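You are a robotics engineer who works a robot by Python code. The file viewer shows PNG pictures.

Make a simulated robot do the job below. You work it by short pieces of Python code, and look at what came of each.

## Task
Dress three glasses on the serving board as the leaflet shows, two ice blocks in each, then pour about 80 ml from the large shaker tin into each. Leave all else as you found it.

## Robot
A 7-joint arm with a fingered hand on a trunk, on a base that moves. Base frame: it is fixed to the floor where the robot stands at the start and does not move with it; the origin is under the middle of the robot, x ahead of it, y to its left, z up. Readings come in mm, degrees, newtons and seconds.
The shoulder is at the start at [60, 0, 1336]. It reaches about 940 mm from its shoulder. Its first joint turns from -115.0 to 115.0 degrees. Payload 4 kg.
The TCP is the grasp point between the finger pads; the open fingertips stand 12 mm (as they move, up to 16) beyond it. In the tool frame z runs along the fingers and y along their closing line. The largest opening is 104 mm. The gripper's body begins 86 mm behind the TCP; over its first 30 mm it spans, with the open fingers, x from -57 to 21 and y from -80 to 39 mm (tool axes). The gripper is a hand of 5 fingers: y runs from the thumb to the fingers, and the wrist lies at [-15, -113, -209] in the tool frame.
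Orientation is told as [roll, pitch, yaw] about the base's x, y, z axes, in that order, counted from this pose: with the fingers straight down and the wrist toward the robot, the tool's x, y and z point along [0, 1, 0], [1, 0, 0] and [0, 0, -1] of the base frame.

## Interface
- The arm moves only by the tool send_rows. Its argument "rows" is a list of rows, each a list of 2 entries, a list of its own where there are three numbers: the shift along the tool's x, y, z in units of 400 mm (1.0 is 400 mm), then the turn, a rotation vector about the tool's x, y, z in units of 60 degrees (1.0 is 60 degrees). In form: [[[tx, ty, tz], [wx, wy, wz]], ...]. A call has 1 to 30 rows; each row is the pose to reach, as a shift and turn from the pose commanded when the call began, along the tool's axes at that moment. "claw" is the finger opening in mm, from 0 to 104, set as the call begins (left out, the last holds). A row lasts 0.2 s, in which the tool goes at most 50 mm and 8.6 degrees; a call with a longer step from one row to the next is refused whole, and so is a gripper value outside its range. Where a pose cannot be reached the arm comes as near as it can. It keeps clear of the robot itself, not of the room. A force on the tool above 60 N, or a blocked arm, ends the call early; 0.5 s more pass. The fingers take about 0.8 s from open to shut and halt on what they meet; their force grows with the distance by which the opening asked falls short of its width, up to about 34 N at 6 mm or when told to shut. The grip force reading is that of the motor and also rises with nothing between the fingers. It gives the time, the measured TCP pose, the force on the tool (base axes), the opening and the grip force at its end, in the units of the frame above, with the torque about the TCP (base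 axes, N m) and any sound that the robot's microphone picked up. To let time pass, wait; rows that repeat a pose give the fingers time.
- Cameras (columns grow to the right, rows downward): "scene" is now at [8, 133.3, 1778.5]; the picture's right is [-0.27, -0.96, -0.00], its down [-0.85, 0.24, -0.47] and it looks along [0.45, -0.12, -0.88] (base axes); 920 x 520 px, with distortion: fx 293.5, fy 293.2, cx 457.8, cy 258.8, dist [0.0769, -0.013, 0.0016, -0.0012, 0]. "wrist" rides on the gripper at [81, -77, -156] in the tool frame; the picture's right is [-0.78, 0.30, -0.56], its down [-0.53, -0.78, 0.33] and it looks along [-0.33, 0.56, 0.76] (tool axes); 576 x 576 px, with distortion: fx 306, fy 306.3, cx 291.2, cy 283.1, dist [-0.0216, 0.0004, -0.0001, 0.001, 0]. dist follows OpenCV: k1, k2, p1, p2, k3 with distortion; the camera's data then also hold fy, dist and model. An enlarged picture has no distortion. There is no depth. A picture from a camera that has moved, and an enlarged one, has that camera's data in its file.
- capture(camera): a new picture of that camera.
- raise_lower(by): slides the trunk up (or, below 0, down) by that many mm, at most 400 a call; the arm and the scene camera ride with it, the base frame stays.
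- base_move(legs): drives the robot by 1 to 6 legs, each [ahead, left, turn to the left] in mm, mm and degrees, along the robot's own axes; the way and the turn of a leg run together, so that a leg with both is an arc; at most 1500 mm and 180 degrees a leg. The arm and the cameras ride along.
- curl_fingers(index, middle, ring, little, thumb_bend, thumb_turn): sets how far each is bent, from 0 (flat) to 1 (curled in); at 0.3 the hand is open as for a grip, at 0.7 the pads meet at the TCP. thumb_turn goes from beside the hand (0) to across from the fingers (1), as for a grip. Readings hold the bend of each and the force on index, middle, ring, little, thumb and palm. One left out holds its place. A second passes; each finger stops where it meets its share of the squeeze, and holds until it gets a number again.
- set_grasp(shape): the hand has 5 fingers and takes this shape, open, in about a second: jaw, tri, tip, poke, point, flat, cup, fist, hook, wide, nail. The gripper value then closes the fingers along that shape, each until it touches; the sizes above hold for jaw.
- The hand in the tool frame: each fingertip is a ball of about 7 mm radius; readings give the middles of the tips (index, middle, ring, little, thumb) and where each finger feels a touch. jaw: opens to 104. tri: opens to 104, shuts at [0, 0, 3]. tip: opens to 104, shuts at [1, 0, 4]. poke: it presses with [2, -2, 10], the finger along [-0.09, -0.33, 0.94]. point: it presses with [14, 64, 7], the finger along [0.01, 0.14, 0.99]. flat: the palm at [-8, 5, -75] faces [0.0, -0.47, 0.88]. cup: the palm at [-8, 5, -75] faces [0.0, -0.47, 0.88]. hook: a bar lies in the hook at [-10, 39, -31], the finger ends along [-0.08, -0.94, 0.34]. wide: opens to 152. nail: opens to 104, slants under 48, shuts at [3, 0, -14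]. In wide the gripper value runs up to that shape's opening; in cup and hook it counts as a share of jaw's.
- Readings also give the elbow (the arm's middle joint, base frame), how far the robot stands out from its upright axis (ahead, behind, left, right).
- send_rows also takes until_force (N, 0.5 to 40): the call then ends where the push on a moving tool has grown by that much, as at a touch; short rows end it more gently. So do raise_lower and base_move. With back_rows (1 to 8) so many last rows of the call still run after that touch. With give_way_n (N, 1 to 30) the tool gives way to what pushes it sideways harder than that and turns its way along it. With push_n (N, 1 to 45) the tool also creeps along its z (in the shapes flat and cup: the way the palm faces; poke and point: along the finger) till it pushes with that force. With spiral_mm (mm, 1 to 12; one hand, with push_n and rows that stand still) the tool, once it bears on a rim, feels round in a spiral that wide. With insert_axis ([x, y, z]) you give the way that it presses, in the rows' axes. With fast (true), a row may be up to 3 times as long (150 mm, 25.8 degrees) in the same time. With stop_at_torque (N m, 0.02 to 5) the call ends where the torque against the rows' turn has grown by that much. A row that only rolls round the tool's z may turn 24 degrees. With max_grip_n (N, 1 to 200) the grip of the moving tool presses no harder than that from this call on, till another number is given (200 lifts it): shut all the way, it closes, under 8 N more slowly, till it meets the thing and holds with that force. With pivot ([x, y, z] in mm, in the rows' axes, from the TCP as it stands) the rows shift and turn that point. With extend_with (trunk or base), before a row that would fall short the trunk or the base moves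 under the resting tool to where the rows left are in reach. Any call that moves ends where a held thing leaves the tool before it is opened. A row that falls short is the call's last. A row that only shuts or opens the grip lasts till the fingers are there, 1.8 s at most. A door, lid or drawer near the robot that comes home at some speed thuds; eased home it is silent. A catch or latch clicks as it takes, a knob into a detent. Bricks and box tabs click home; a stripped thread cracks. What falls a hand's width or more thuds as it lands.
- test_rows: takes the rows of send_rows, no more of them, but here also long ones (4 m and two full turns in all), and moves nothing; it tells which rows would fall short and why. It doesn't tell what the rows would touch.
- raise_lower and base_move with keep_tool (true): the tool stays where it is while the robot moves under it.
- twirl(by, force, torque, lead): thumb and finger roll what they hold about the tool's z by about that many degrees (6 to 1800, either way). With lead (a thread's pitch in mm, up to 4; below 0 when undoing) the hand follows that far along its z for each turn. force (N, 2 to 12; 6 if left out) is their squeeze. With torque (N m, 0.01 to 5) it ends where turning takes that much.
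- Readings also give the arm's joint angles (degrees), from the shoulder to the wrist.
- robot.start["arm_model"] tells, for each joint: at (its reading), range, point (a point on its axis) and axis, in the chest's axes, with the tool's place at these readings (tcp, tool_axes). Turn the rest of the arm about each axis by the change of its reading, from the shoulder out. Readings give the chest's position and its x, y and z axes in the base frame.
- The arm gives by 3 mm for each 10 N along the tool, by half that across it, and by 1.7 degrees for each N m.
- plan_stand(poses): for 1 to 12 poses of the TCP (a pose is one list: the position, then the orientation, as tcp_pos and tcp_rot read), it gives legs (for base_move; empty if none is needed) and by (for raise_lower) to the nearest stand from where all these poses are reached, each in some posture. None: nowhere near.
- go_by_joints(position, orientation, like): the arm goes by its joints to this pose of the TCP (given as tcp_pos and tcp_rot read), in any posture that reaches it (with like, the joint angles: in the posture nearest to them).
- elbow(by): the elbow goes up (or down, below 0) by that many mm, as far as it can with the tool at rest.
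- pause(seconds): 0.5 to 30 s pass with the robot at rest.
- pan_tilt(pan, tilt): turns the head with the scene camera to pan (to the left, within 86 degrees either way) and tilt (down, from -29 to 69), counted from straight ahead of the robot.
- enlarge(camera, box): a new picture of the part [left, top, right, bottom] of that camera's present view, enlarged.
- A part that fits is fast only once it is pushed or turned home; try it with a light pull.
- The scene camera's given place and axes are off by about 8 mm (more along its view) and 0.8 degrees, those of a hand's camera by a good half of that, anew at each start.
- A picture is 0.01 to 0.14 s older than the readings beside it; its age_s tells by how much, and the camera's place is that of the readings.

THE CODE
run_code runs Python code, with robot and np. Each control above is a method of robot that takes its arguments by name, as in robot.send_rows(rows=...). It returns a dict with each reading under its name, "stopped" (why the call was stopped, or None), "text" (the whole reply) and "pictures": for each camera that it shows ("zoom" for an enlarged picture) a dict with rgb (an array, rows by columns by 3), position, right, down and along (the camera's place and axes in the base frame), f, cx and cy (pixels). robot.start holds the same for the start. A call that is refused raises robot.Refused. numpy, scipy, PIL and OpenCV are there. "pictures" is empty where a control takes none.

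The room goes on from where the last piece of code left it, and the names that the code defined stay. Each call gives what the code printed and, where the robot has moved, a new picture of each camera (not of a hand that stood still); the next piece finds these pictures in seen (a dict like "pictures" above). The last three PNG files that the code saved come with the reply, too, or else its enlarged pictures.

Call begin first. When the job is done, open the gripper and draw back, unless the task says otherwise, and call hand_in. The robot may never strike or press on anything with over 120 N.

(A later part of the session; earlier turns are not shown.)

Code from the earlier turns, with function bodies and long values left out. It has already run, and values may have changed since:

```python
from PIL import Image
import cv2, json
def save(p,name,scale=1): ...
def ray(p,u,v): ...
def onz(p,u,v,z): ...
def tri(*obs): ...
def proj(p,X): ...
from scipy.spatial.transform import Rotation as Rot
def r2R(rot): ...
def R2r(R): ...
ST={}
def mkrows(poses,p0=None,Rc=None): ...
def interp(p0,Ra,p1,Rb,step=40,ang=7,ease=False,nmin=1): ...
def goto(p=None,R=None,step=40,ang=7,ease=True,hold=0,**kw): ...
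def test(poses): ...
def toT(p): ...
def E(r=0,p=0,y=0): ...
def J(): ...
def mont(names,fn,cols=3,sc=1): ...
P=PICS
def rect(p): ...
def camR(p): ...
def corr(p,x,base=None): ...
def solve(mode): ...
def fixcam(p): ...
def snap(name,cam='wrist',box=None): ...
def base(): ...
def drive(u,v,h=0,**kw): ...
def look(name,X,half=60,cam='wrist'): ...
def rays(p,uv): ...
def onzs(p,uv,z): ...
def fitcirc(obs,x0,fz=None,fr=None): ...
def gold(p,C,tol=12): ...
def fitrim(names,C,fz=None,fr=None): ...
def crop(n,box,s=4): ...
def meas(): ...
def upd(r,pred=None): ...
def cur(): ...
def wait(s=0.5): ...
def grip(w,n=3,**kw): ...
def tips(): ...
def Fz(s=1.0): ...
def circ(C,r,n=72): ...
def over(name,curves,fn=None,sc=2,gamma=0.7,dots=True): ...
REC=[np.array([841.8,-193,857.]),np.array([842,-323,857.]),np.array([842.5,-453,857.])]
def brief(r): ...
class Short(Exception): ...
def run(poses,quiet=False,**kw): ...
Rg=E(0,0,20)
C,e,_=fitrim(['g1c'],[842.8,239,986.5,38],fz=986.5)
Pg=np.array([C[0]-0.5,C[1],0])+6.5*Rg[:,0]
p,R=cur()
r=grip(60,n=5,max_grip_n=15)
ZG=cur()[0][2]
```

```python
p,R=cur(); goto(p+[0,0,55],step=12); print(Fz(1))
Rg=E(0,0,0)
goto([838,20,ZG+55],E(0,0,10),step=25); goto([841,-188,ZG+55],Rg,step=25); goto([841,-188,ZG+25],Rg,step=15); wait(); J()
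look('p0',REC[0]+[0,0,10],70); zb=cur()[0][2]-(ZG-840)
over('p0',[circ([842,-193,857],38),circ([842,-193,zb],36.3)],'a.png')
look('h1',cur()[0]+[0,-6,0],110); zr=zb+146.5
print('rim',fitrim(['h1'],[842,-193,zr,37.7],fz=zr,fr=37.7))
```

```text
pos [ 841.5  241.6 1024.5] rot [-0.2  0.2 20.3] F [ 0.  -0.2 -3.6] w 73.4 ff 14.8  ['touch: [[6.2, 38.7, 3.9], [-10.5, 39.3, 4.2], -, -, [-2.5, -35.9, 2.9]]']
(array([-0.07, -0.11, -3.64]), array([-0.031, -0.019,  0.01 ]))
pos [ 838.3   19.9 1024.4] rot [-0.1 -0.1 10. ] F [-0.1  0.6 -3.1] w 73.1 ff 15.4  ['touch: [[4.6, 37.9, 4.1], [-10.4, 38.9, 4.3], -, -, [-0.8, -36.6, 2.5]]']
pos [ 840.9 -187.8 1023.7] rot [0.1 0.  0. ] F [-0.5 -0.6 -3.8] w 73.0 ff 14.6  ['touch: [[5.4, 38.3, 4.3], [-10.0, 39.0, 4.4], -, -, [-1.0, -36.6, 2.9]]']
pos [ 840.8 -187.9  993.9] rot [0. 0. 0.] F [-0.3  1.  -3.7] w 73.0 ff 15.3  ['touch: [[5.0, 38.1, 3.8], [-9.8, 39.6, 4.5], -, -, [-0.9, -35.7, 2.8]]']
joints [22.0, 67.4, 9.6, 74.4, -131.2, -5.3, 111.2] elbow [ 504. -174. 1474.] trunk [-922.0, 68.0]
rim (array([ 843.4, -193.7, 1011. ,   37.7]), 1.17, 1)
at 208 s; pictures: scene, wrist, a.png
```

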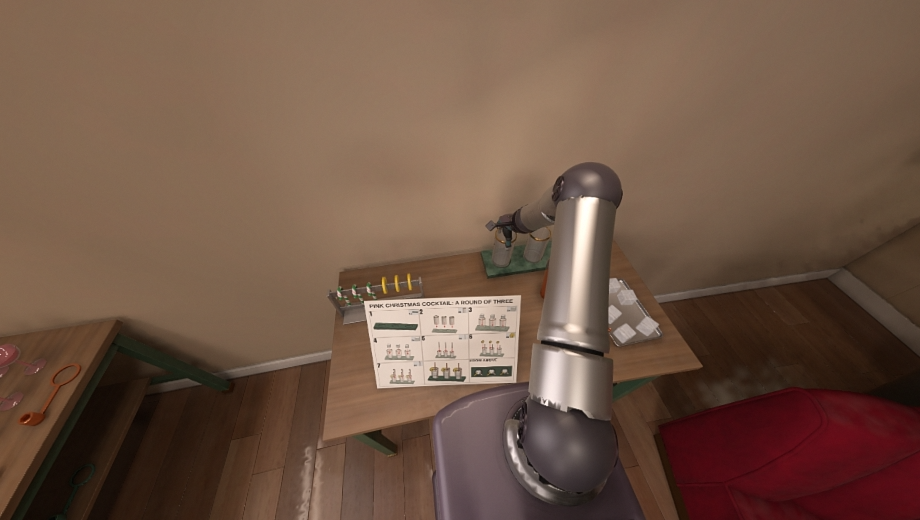

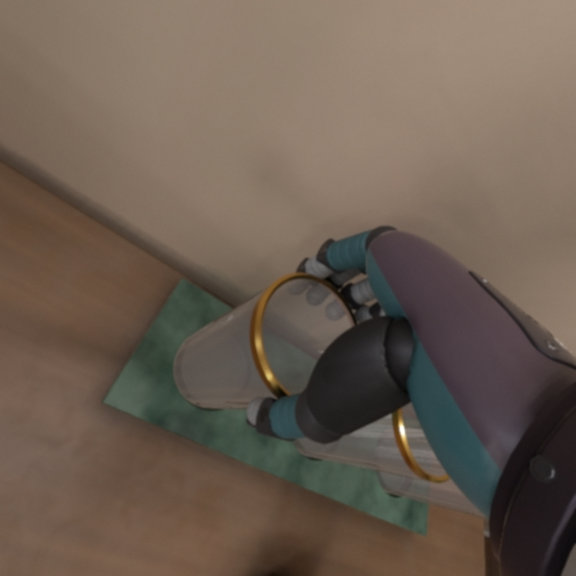

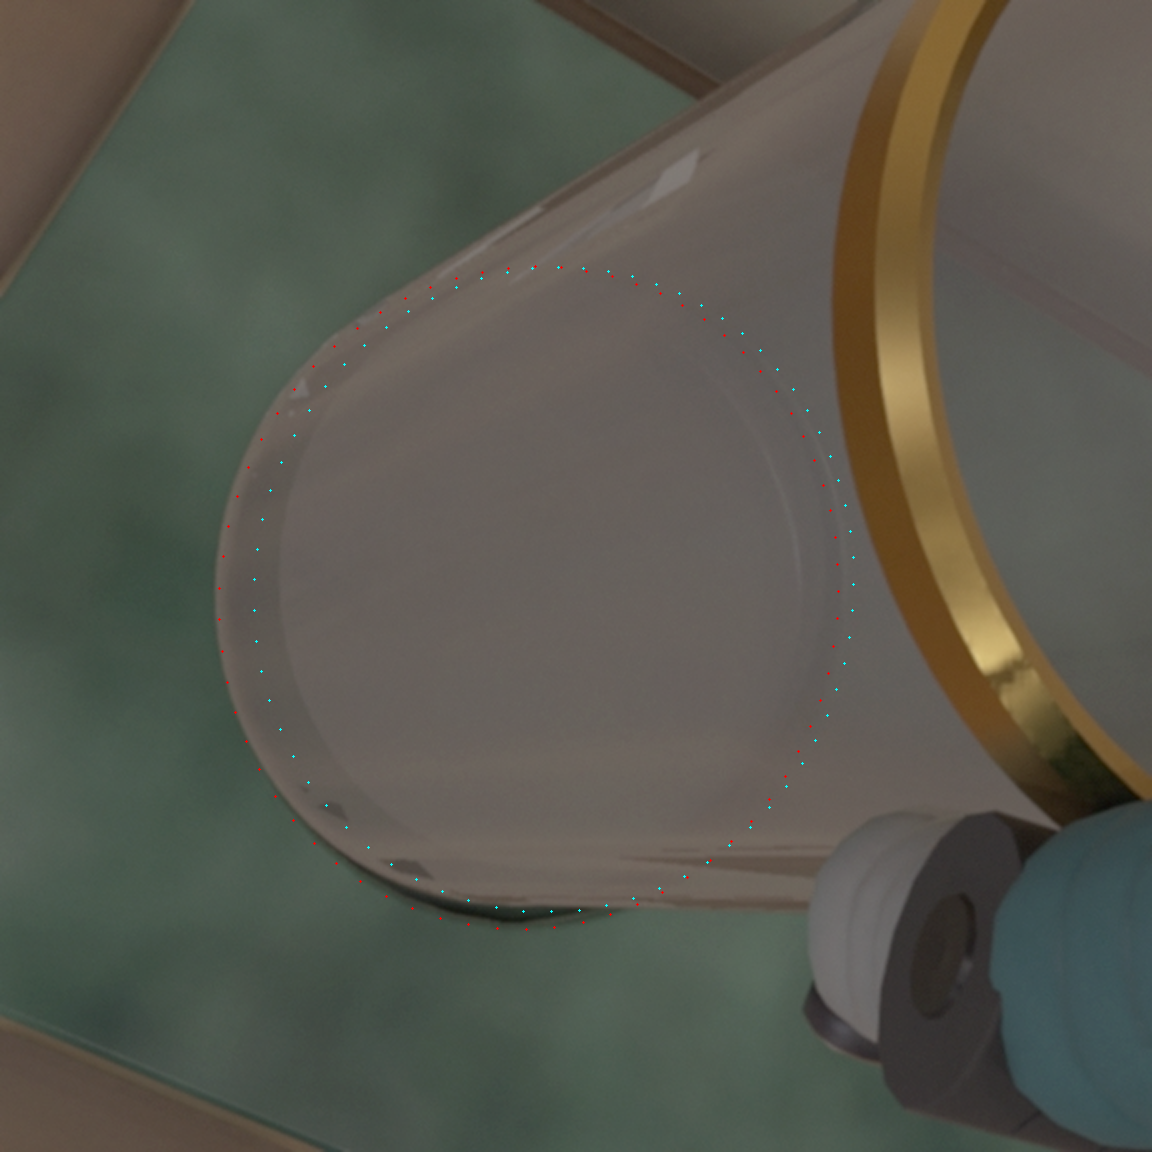

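```python
h=P['p0']
gb=np.array([(330,340),(270,412),(230,495),(215,590),(232,700),(280,790),(345,858),(430,897)])/2
rc=np.array([(290,808),(345,865),(420,904),(510,922),(590,916)])/2
a=fitcirc([(h,gb)],[842,-193,zb,35],fz=zb,fr=36.3);b=fitcirc([(h,rc)],[842,-193,857,37],fz=857,fr=37.8);print(a,b)
d=(b[0]-a[0])[:2]
p,R=cur(); Rn=Rot.from_euler('xy',[-1.2,0],degrees=True).as_matrix()@R
goto(p+[d[0],d[1]+129*np.radians(1.2),-1],Rn,hold=1); wait()
look('p0',REC[0]+[0,0,10],70); zb=cur()[0][2]-(ZG-840)
over('p0',[circ([*b[0][:2],857],38),circ([*b[0][:2],zb],36.3)],'a.png')
```

```text
(array([ 840.6, -189.4,  864.5,   36.3]), 0.1) (array([ 842.3, -193. ,  857. ,   37.8]), 0.09)
pos [ 843.1 -189.1  993.3] rot [-1.  -0.   0.1] F [ 0.3  0.4 -3.8] w 73.0 ff 15.0  ['touch: [[4.0, 39.5, 3.4], [-10.2, 39.4, 4.2], -, -, [-0.7, -36.9, 3.2]]']
at 210 s; pictures: scene, wrist, a.png
```

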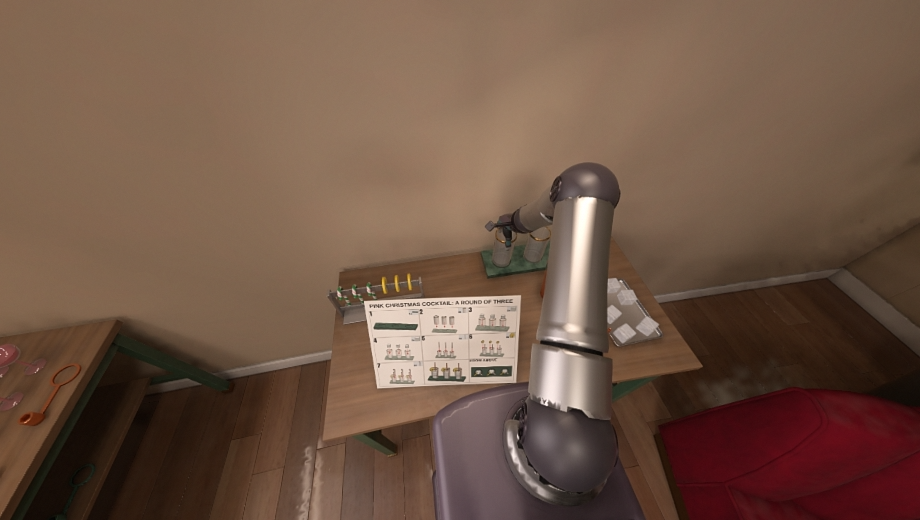

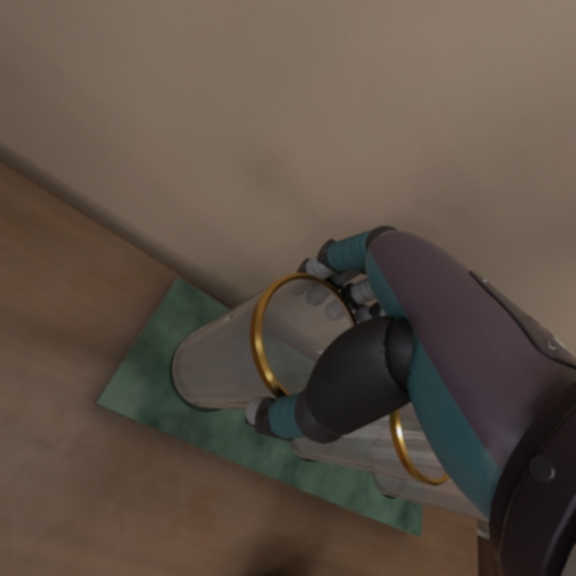

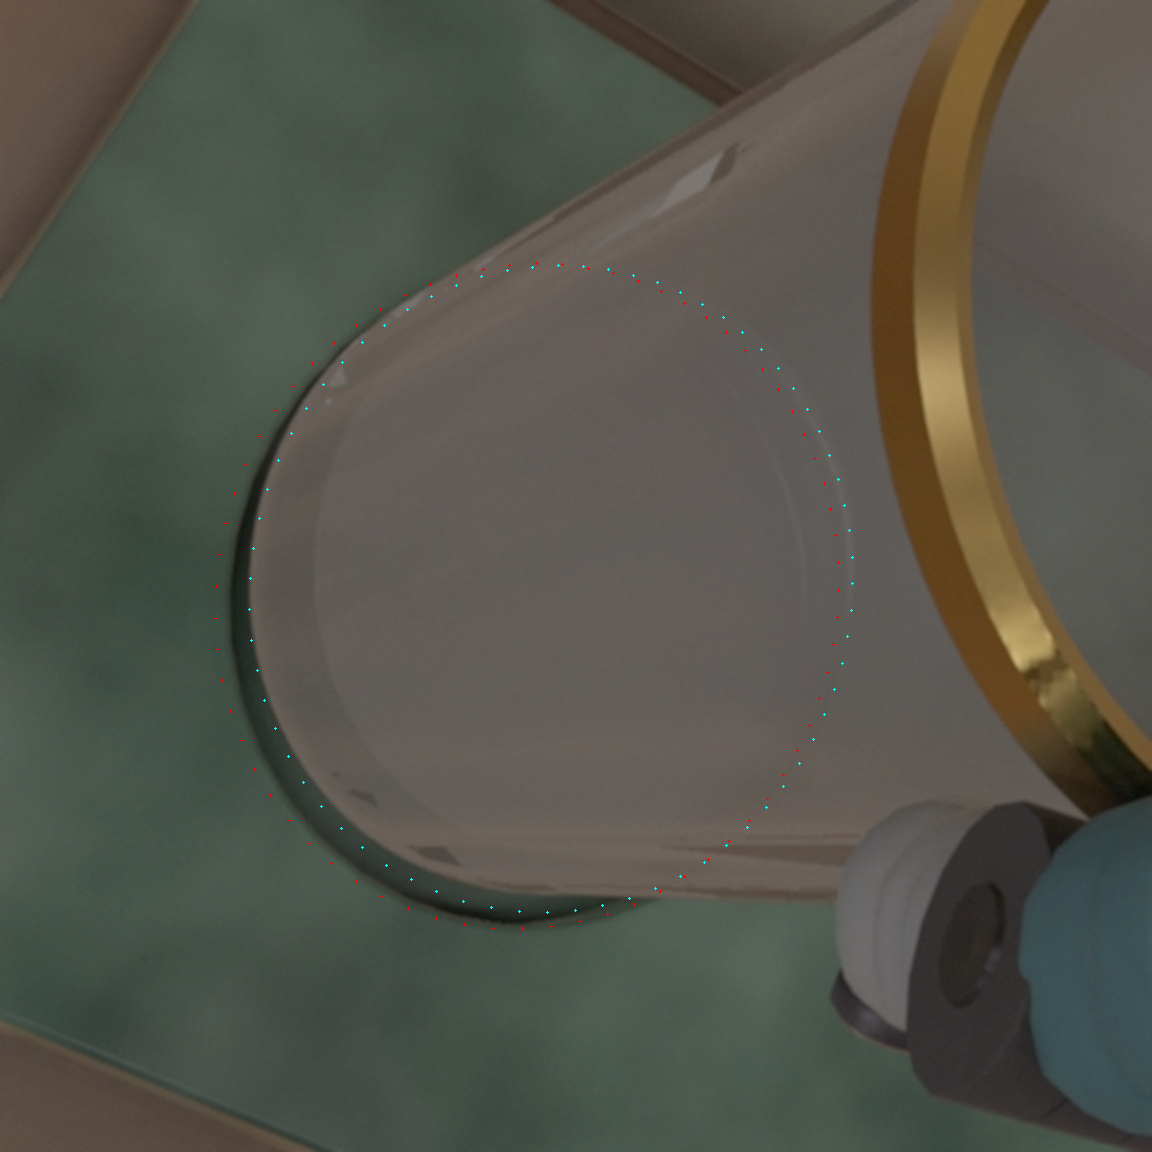

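```python
h=P['p0']
gb=np.array([(360,340),(300,412),(262,495),(249,590),(264,690),(310,778),(375,847),(460,885)])/2
rc=np.array([(370,324),(300,398),(250,490),(231,600),(247,710),(300,812),(400,892),(510,922),(600,915)])/2
a=fitcirc([(h,gb)],[842,-193,zb,35],fz=zb,fr=36.3);b=fitcirc([(h,rc)],[842,-193,857,37],fz=857,fr=37.8);print(a,b)
d=(b[0]-a[0])[:2]
p,R=cur()
ps=[(p+[d[0],d[1],-k],R) for k in (1,3,5,7,9,11,13,15,17,19,21)]
r=run(ps,until_force=3); print(Fz(1), cur()[0], 'base z',cur()[0][2]-(ZG-840))
```

```text
(array([ 843.2, -192.7,  864.1,   36.3]), 0.18) (array([ 843.1, -194.3,  857. ,   37.8]), 0.08)
pos [ 843.6 -190.1  979.5] rot [-0.9 -0.2 -0. ] F [-0.2  0.7 -2.1] w 73.1 ff 14.9 STOP stopped in row 10: the force on the tool changed by as much as was asked; the commanded pose now lies on the r ['touch: [[4.3, 37.7, 3.7], [-8.9, 37.7, 4.1], -, -, [-2.4, -35.9, 2.8]]']
(array([-0.42,  0.41, -3.01]), array([ 0.004,  0.009, -0.02 ])) [ 843.37716117 -190.08559036  979.485     ] base z 850.2128531454381
at 213 s; pictures: scene, wrist
```

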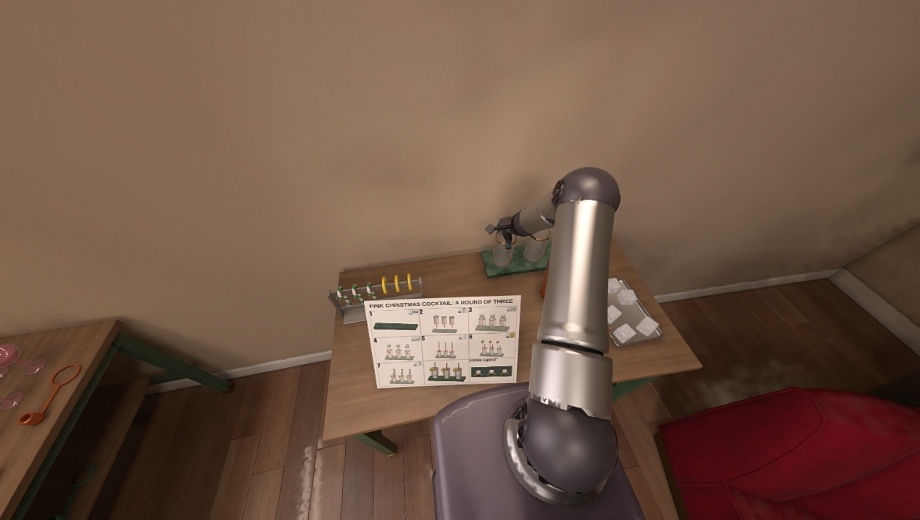

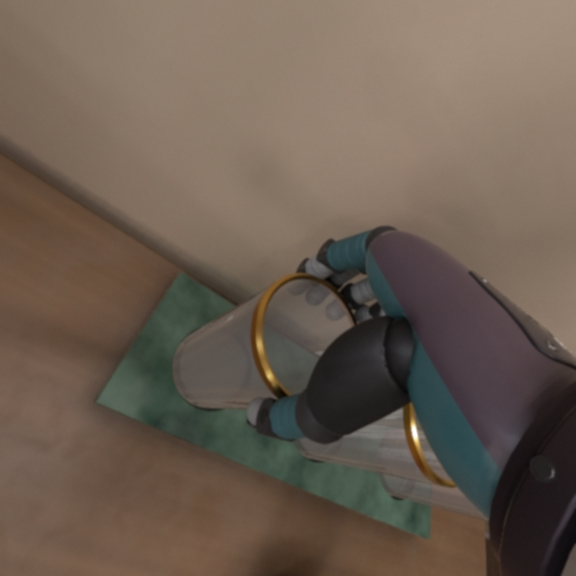

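```python
p,R=cur(); run([(p+[0,0,-1.5],R)]*2)
grip(104,n=4)
p,R=cur(); goto(p+[0,0,70],E(0,0,0),step=20); wait()
look('q0',REC[0]+[0,0,80],110)
C,e,_=fitrim(['q0'],[842.5,-193.5,995.5,37.7],fz=995.5);print(C,e); G1=C[:3]
goto([720,-200,1180],E(0,0,0))
drive(110,-320); J()
goto([600,-650,1130],E(0,0,0)); J(); wait(); snap('i0f'); look('i0',[580,-570,870],150)
goto([650,-580,1100],E(0,0,20)); J(); wait(); snap('i1f'); look('i1',[580,-570,870],150)
mont(['i0f','i0','i1f','i1'],'a.png',2)
```

```text
pos [ 843.3 -190.4  979.2] rot [-0.9 -0.3  0.1] F [ 0.3  0.6 -0.8] w 73.0 ff 14.8  ['touch: [[4.3, 38.2, 3.7], [-8.9, 38.7, 4.7], -, -, [-0.9, -36.1, 3.2]]']
pos [ 842.7 -191.   978.7] rot [-0.9 -0.3  0.1] F [ 0.2 -0.5  0.1] w 97.3 ff 0.1  ['mean force: [-0.36, 0.23, 0.26]']
   tips [[5.8, 59.5, 2.9], [-11.2, 59.0, 4.7], [-28.6, 60.2, 0.6], [-43.5, 57.7, -19.1], [0.3, -60.5, 0.6]] ff [0.0, 0.1, 0.0, 0.0, 0.0, 0.0]
pos [ 842.9 -191.3 1048.7] rot [-0.2 -0.   0. ] F [-0.3 -0.5 -0.1] w 96.8 ff 0.0  
[ 844.3 -193.5  995.5   37.8] 1.1
pos [ 720.4 -200.1 1179.9] rot [ 0.1  0.1 -0. ] F [-0.3 -1.   0. ] w 96.8 ff 0.1  
pos [ 686.2 -469.4 1179.6] rot [0.3 0.3 0.3] F [ 0.2 -1.3  0.4] w 96.8 ff 0.0  
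base (array([ 110.4, -321.4]), -0.1)
joints [22.5, 32.0, 0.8, 102.9, -128.9, -16.4, 111.9] elbow [ 342. -392. 1636.] trunk [-921.0, 69.0]
pos [ 600.5 -649.6 1130.2] rot [-0.   0.1  0. ] F [ 0.5 -0.  -0.1] w 96.8 ff 0.2  
joints [53.2, 41.8, 8.1, 97.0, -124.2, -26.0, 83.8] elbow [ 312. -511. 1602.] trunk [-921.0, 69.0]
pos [ 649.5 -579.7 1100.8] rot [ 0.   0.1 19.9] F [-0.3  0.  -0.6] w 96.8 ff 0.1  
joints [47.7, 47.8, 11.5, 92.1, -130.3, -31.0, 77.8] elbow [ 344. -515. 1574.] trunk [-921.0, 69.0]
at 229 s; pictures: scene, wrist, a.png
```

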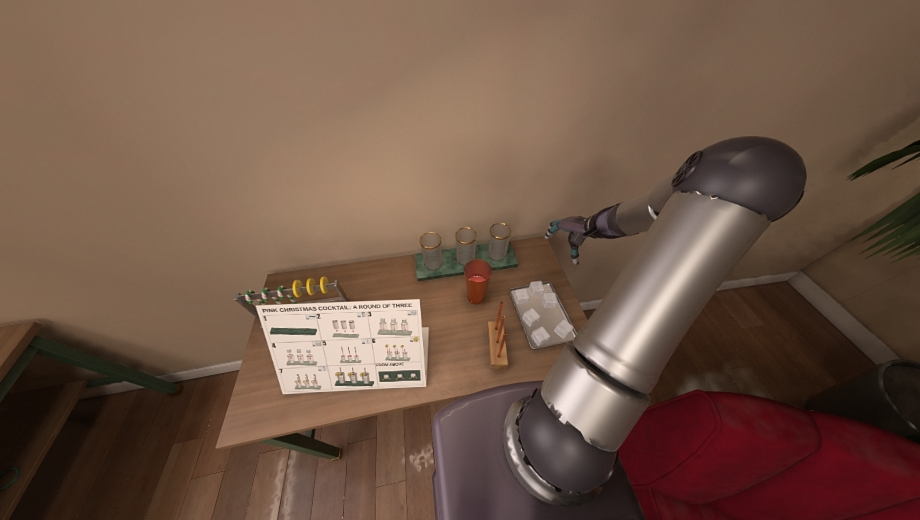

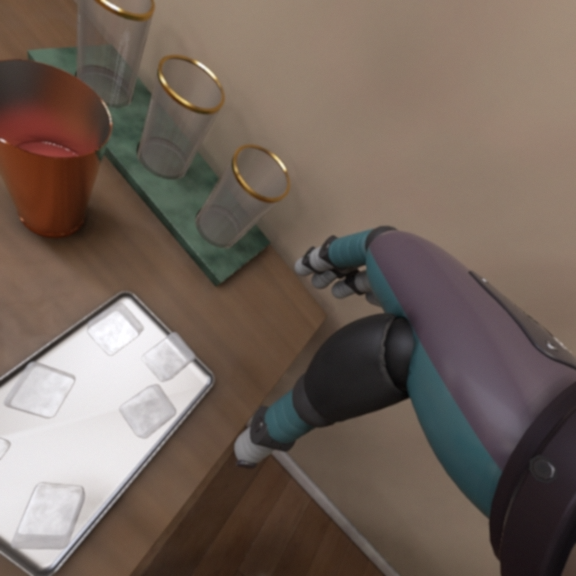

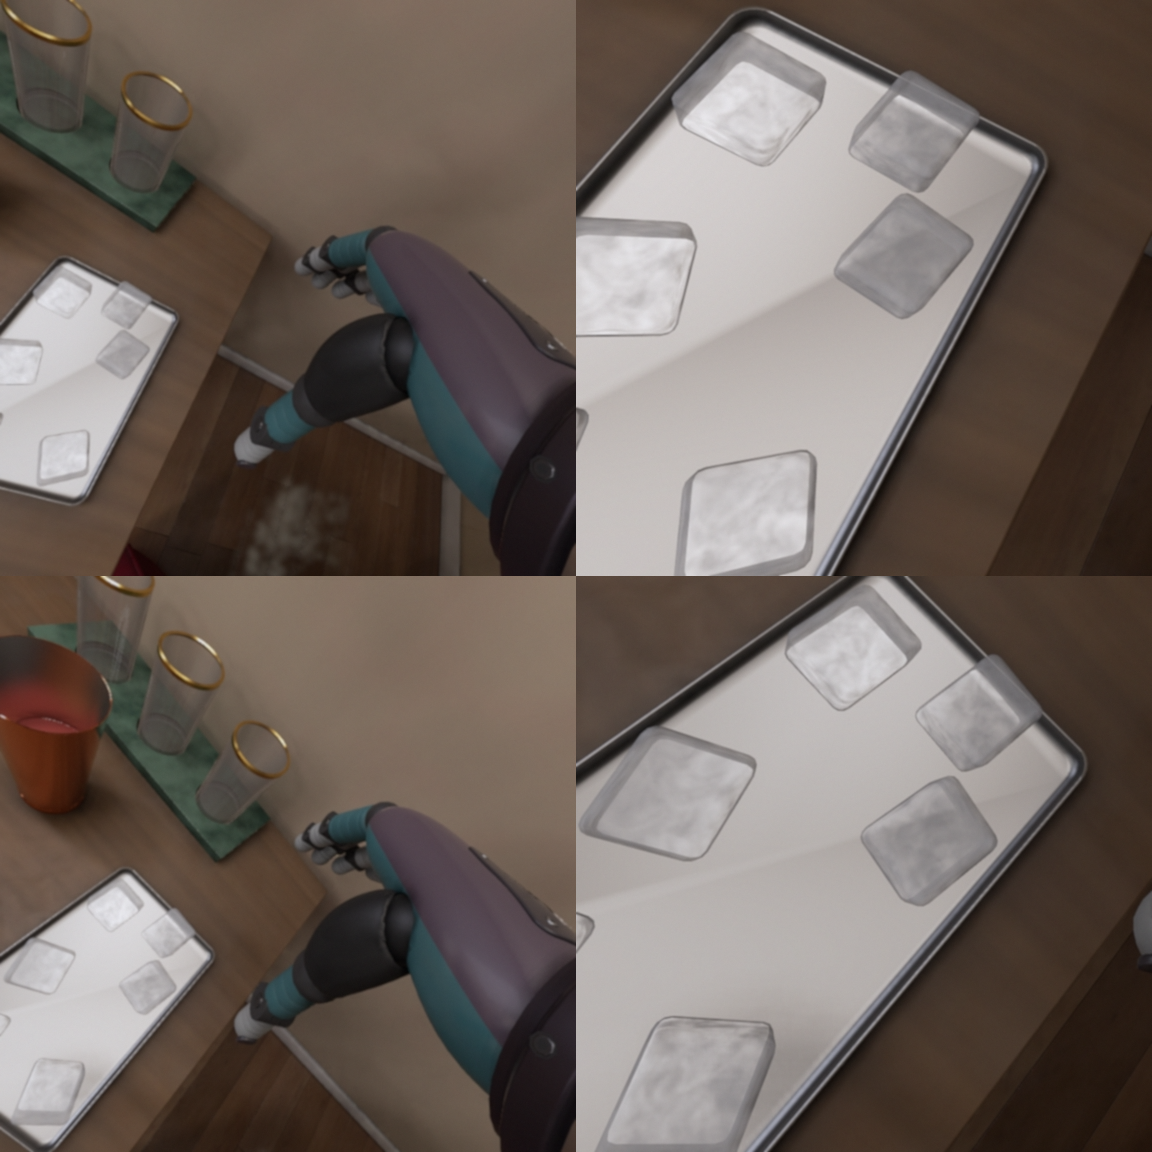

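```python
goto([540,-600,1130],E(0,10,0)); J(); wait(); snap('i2f'); look('i2',[560,-560,860],190)
def ortho(name,c,half,z,sc=3,gamma=0.8,grid=20):
    p=P[name]; n=int(2*half*sc)
    gu,gv=np.meshgrid(c[0]+half-np.arange(n)/sc,c[1]+half-np.arange(n)/sc,indexing='ij')
    uv=proj(p,np.stack([gu,gv,np.full_like(gu,z)],-1).reshape(-1,3)).reshape(n,n,2).astype(np.float32)
    im=cv2.remap(p['rgb'],uv[...,0],uv[...,1],cv2.INTER_CUBIC); im=(255*(im/255.)**gamma).astype(np.uint8)
    if grid:
        for u in range(int(np.ceil((c[0]-half)/grid))*grid,int(c[0]+half),grid):
            y=int(round((c[0]+half-u)*sc)); cv2.putText(im,str(u),(2,y+4),0,0.4,(255,255,0),1)
            for v in range(int(np.ceil((c[1]-half)/grid))*grid,int(c[1]+half),grid):
                x=int(round((c[1]+half-v)*sc)); cv2.circle(im,(x,y),1,(255,0,0),-1)
        for k,v in enumerate(range(int(np.ceil((c[1]-half)/grid))*grid,int(c[1]+half),grid)):
            cv2.putText(im,str(v),(int((c[1]+half-v)*sc)-16,12+12*(k%2)),0,0.4,(255,255,0),1)
    return im
def S(im,fn='a.png'): Image.fromarray(im).save(fn)
S(np.hstack([ortho('i2',[560,-560],150,843),ortho('i1f',[560,-560],150,843)]))
save(look('is',[560,-560,860],110,'scene'),'b.png')
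```

```text
pos [ 539.8 -599.3 1130. ] rot [0.  9.9 0. ] F [-0.1 -0.2  0.6] w 96.8 ff 0.1  
joints [44.6, 33.9, -0.5, 107.9, -131.9, -26.3, 93.5] elbow [ 310. -462. 1632.] trunk [-921.0, 69.0]
at 236 s; pictures: scene, wrist, a.png, b.png
```

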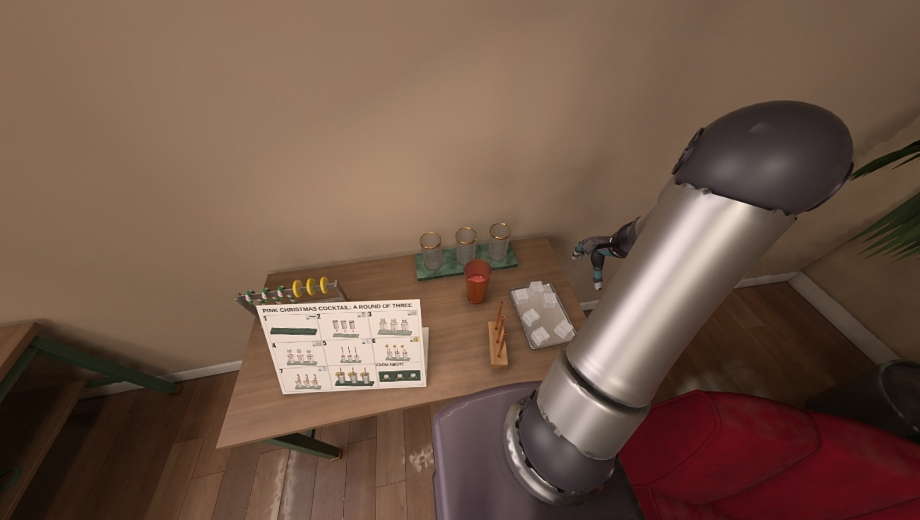

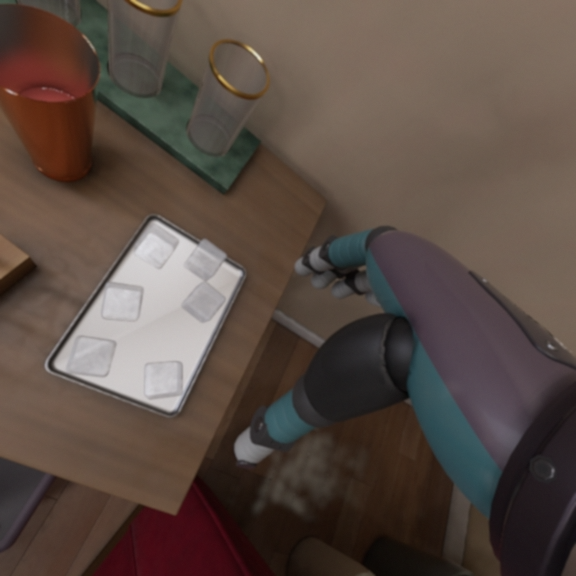

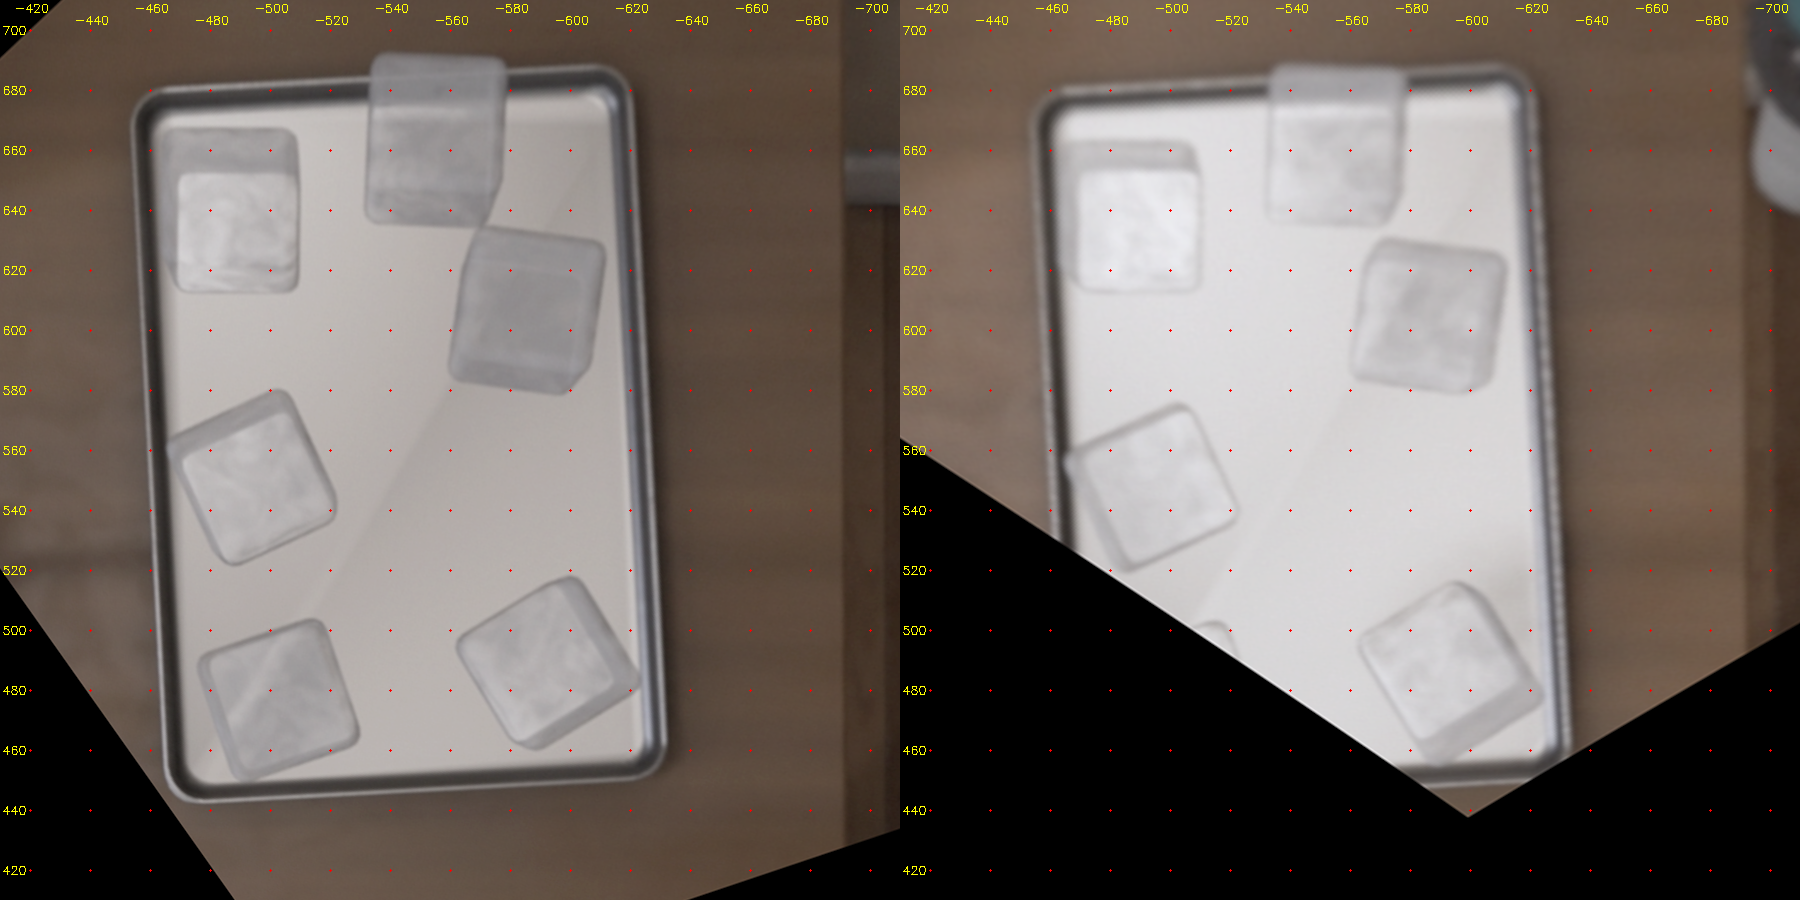

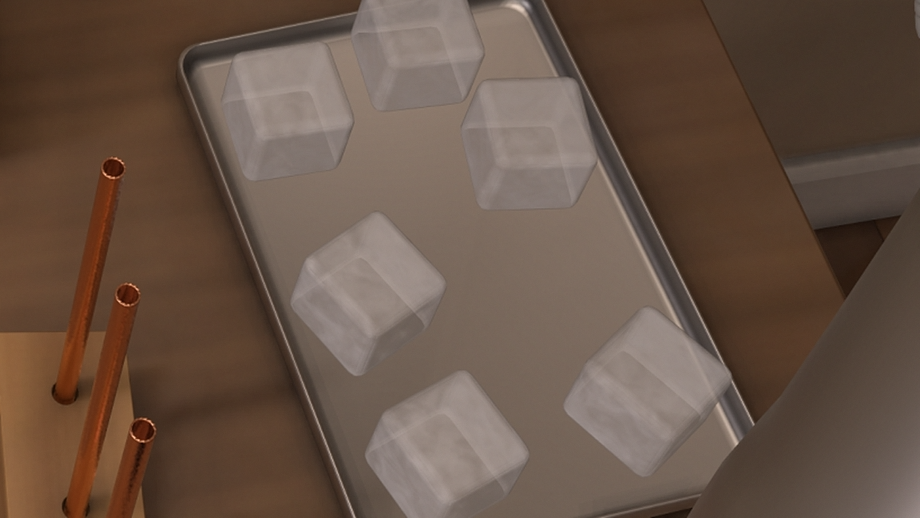

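```python
def cube(c,yaw,z0=843,a=40,n=14):
    R=Rot.from_euler('z',yaw,degrees=True).as_matrix(); pts=[]
    t=np.linspace(-1,1,n)
    for ax in range(3):
        for s1 in(-1,1):
            for s2 in(-1,1):
                q=np.zeros((n,3)); q[:,ax]=t; q[:,(ax+1)%3]=s1; q[:,(ax+2)%3]=s2; pts.append(q)
    return np.vstack(pts)*a/2@R.T+[c[0],c[1],z0+a/2]
ICE=dict(A=(632.5,-489.3,0),B=(655.5,-552.5,-3),C=(600.5,-582,-7),D=(547.5,-497,25),E=(479,-504,18),F=(489,-589,31))
over('i2',[cube(v,v[2]) for v in ICE.values()],'a.png',sc=2)
print('s1 top',tri((P['b0'],128,478),(P['w3'],216,481),(P['w1'],200,333),(P['w2'],150,326)))
print('s2 top',tri((P['b0'],81,530),(P['w3'],187,532),(P['w1'],175,367),(P['w2'],106,352)))
print('s3 top',tri((P['w1'],144,407),(P['w2'],58,381),(P['w0'],262,321)))
print('s1 bot',tri((P['b0'],110,457),(P['w3'],172,460),(P['w1'],164,355),(P['w2'],155,343)))
print('s2 bot',tri((P['b0'],78,489),(P['w3'],150,494),(P['w1'],144,380),(P['w2'],126,361)))
print('s3 bot',tri((P['b0'],42,526),(P['w3'],125,534),(P['w1'],120,409),(P['w2'],95,380)))
```

```text
s1 top (array([ 519.1, -365.8, 1054.7]), [0.9, 1.8, 1.6, 1.0])
s2 top (array([ 474.8, -358.5, 1054.6]), [0.9, 1.2, 1.2, 0.7])
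s3 top (array([ 430.7, -351.4, 1054.2]), [1.2, 0.9, 0.3])
s1 bot (array([ 519.4, -366. ,  885.3]), [0.5, 0.9, 2.0, 1.1])
s2 bot (array([ 475.1, -358.5,  886.3]), [0.6, 0.5, 1.8, 1.6])
s3 bot (array([ 430.2, -351.1,  886.8]), [1.5, 1.2, 2.0, 1.0])
at 236 s; pictures: a.png
```

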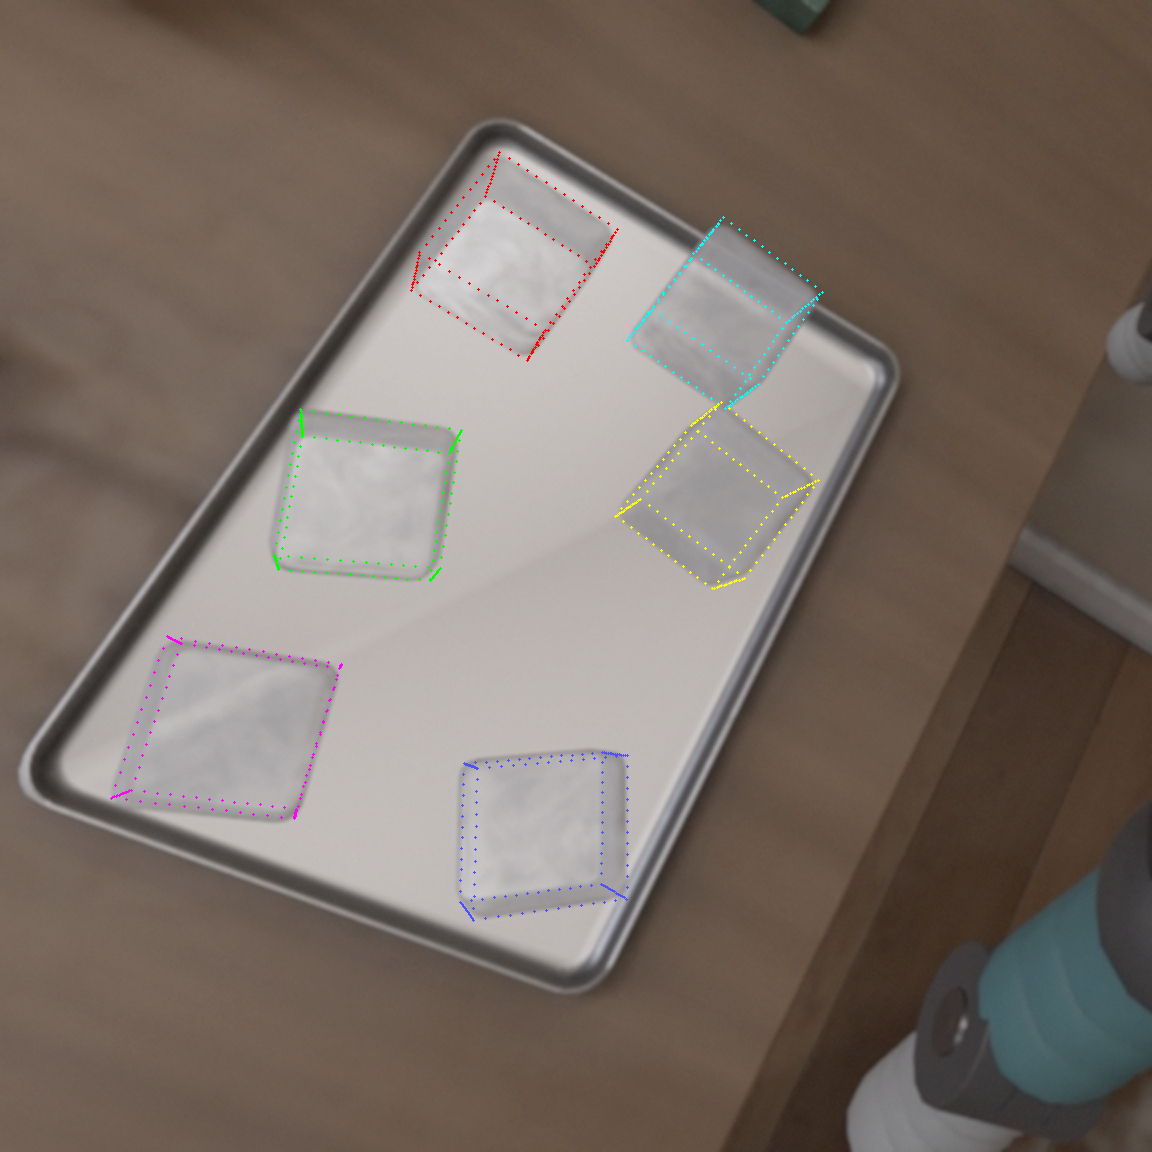

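```python
r=upd(robot.set_grasp(shape='tri'))
def ice_hover(k,yaw):
    c=ICE[k]; Rg=E(0,0,yaw)
    p,R=cur()
    goto([c[0],c[1],1090],Rg,claw=60,quiet=True); goto([c[0],c[1],915],Rg,step=30,hold=1); J(); wait()
    print(ST['fingertips'])
    look('ih',[c[0],c[1],885],70)
    tp=tips()
    return over('ih',[cube(c,c[2]),tp[[0,1,4]]],sc=1)
S(ice_hover('F',31))
```

```text
pos [ 486.4 -587.1  914.3] rot [ 0.1 -0.5 31. ] F [0.5 0.1 0. ] w 60.5 ff 0.1  
joints [71.7, 71.7, 18.2, 98.2, -126.0, -25.1, 31.9] elbow [ 277. -638. 1452.] trunk [-921.0, 69.0]
[[8.5, 37.8, 4.3], [-9.5, 36.5, 4.1], [-25.0, -6.8, -55.5], [-36.0, -8.2, -60.5], [0.1, -37.1, 2.7]]
at 244 s; pictures: scene, wrist, a.png
```

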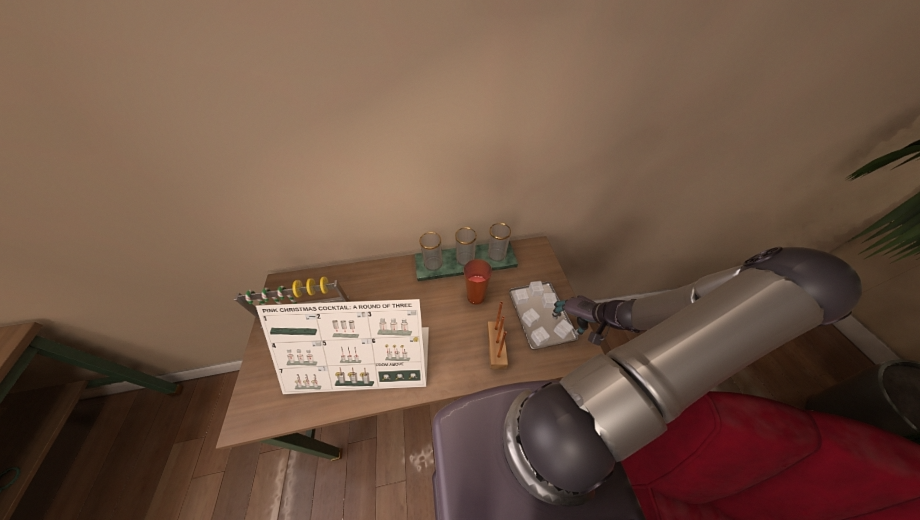

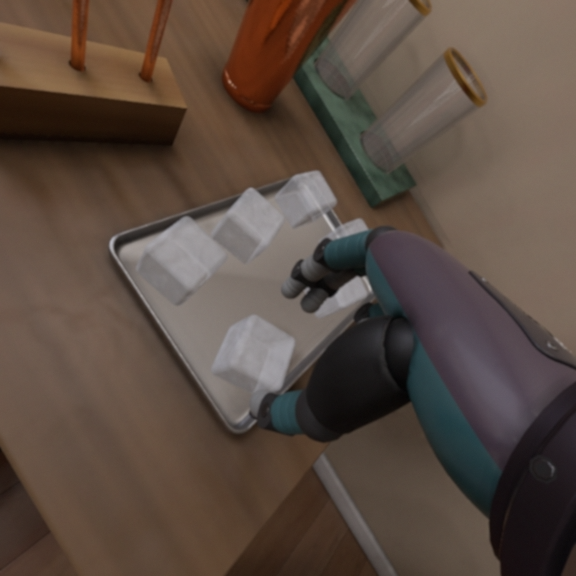

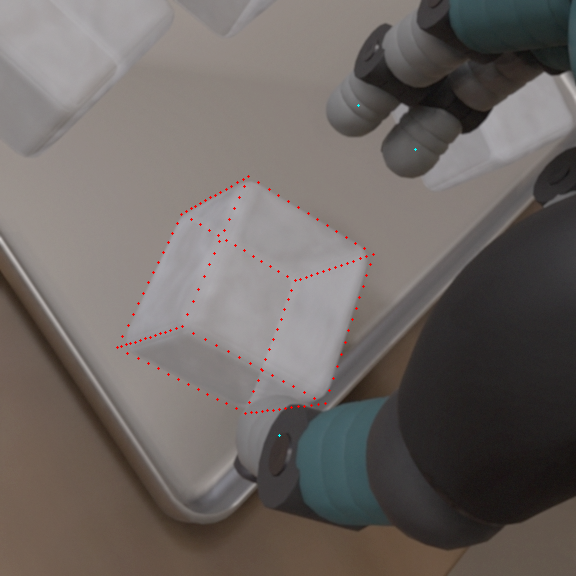

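```python
def settle(p,R,tol=1.0,n=2,**kw):
    for i in range(n):
        q,Q=cur()
        if np.linalg.norm(q-p)<tol and np.linalg.norm(Rot.from_matrix(Q@R.T).as_rotvec(degrees=True))<0.4: break
        run([(np.array(p,float),R)]*2,quiet=True,**kw)
def ice_pick(k,yaw,z=875):
    c=ICE[k]; Rg=E(0,0,yaw)
    settle(np.array([c[0],c[1],915]),Rg)
    r=goto([c[0],c[1],z],Rg,step=12,until_force=3,hold=1)
    assert not r['stopped']
    r=grip(25,n=5,max_grip_n=8)
    zg=cur()[0][2]
    p,R=cur(); r=goto(p+[0,0,50],step=15); print(Fz(1),ST['fingertips'],ST['finger forces'])
    look('ih2',cur()[0]+[0,0,-12],70); p,R=cur()
    return zg,over('ih2',[cube(p,yaw,z0=p[2]-(zg-843))],sc=1)
ZI,im=ice_pick('F',31); S(im)
```

```text
pos [ 489.  -588.3  875.5] rot [ 0.   0.1 31. ] F [-0.7 -0.2 -0.2] w 60.5 ff 0.1  
pos [ 489.  -587.9  875.7] rot [ 0.1  0.1 31.1] F [-0.6  0.2  0.5] w 35.8 ff 8.1  ['mean force: [0.04, -0.02, 0.08]', 'touch: [[9.2, 19.1, 3.7], [-7.8, 20.2, 3.7], -, -, [-0.2, -23.2, 3.1]]']
   tips [[9.8, 24.0, 4.3], [-8.2, 24.6, 4.2], [-24.7, -6.6, -63.9], [-36.2, -5.9, -69.0], [0.4, -28.1, 3.6]] ff [3.8, 4.4, 0.0, 0.1, 8.1, 0.1]
pos [ 490.  -587.6  925.6] rot [ 0.1  0.2 31.1] F [-0.2 -0.  -0.1] w 35.8 ff 7.8  ['touch: [[9.4, 19.4, 4.4], [-8.1, 20.2, 3.8], -, -, [0.3, -22.0, 3.1]]']
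(array([ 0.03, -0.13, -0.75]), array([ 0.035,  0.028, -0.01 ])) [[9.8, 24.0, 4.3], [-8.2, 24.6, 4.2], [-25.3, -4.0, -65.9], [-37.2, -6.4, -71.5], [0.4, -28.1, 3.6]] [3.8, 4.3, 0.0, 0.0, 8.2, 0.0]
at 251 s; pictures: scene, wrist, a.png
```

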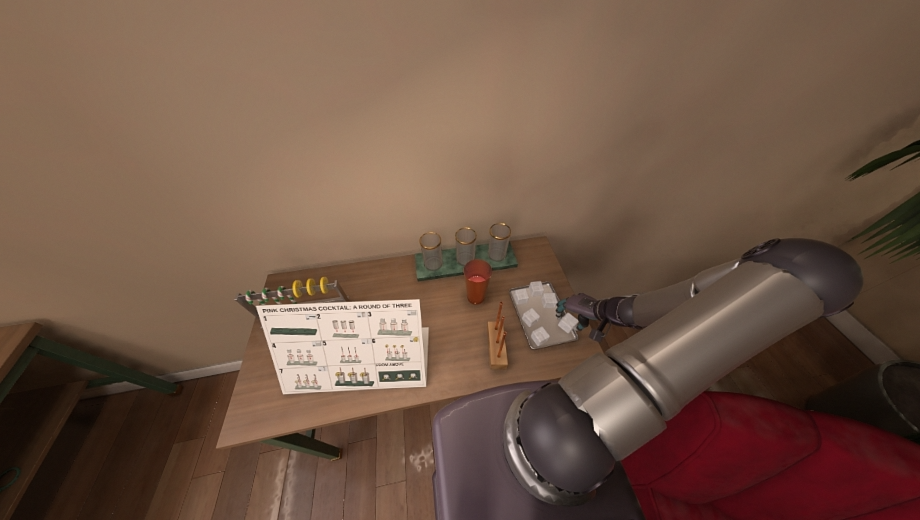

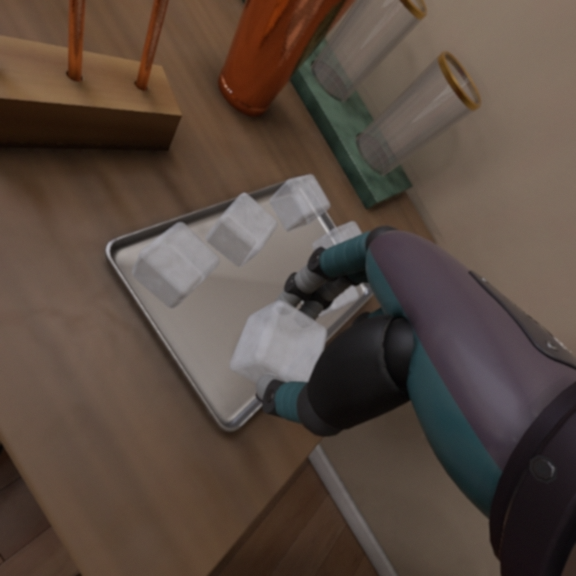

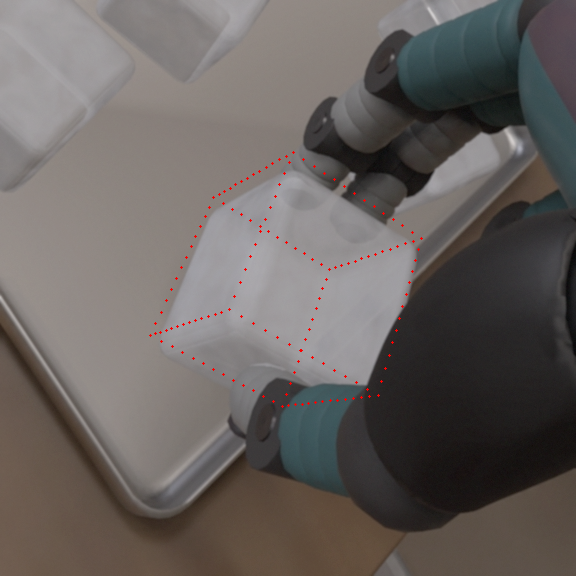

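```python
GL=[np.array([843.8,-193.5,995.5]),np.array([844.3,-323.8,995.5]),np.array([843.2,-453.2,995.5])]
def ice_carry(g):
    G=GL[g]; p,R=cur()
    goto([p[0],p[1],1100],quiet=True)
    ft=np.array(ST['fingertips']); yo=((ft[0,1]+ft[1,1])/2+ft[4,1])/2
    T=np.array([G[0]-2.5-yo,G[1],1100]); Rg=E(0,0,0)
    goto(T,Rg,step=35,quiet=True); T[2]=1045; goto(T,Rg,step=25,quiet=True); settle(T,Rg)
    T[2]=1009; r=goto(T,Rg,step=12,until_force=2,hold=1); J()
    assert not r['stopped']
    look('id',G,75); p,R=cur()
    return over('id',[cube(p+[yo,0,0],0,z0=p[2]-(ZI-843)),circ(G,37.7)],sc=1)
S(ice_carry(0))
```

```text
pos [ 843.  -194.  1009.3] rot [ 0.  -0.1 -0. ] F [ 0.1 -0.2 -1.3] w 36.8 ff 7.5  ['touch: [[9.7, 18.3, 4.0], [-8.1, 19.5, 3.1], -, -, [0.2, -22.5, 3.1]]']
joints [1.8, 70.6, 23.6, 68.0, -83.6, 21.5, 74.2] elbow [ 501. -336. 1457.] trunk [-921.0, 69.0]
at 263 s; pictures: scene, wrist, a.png
```

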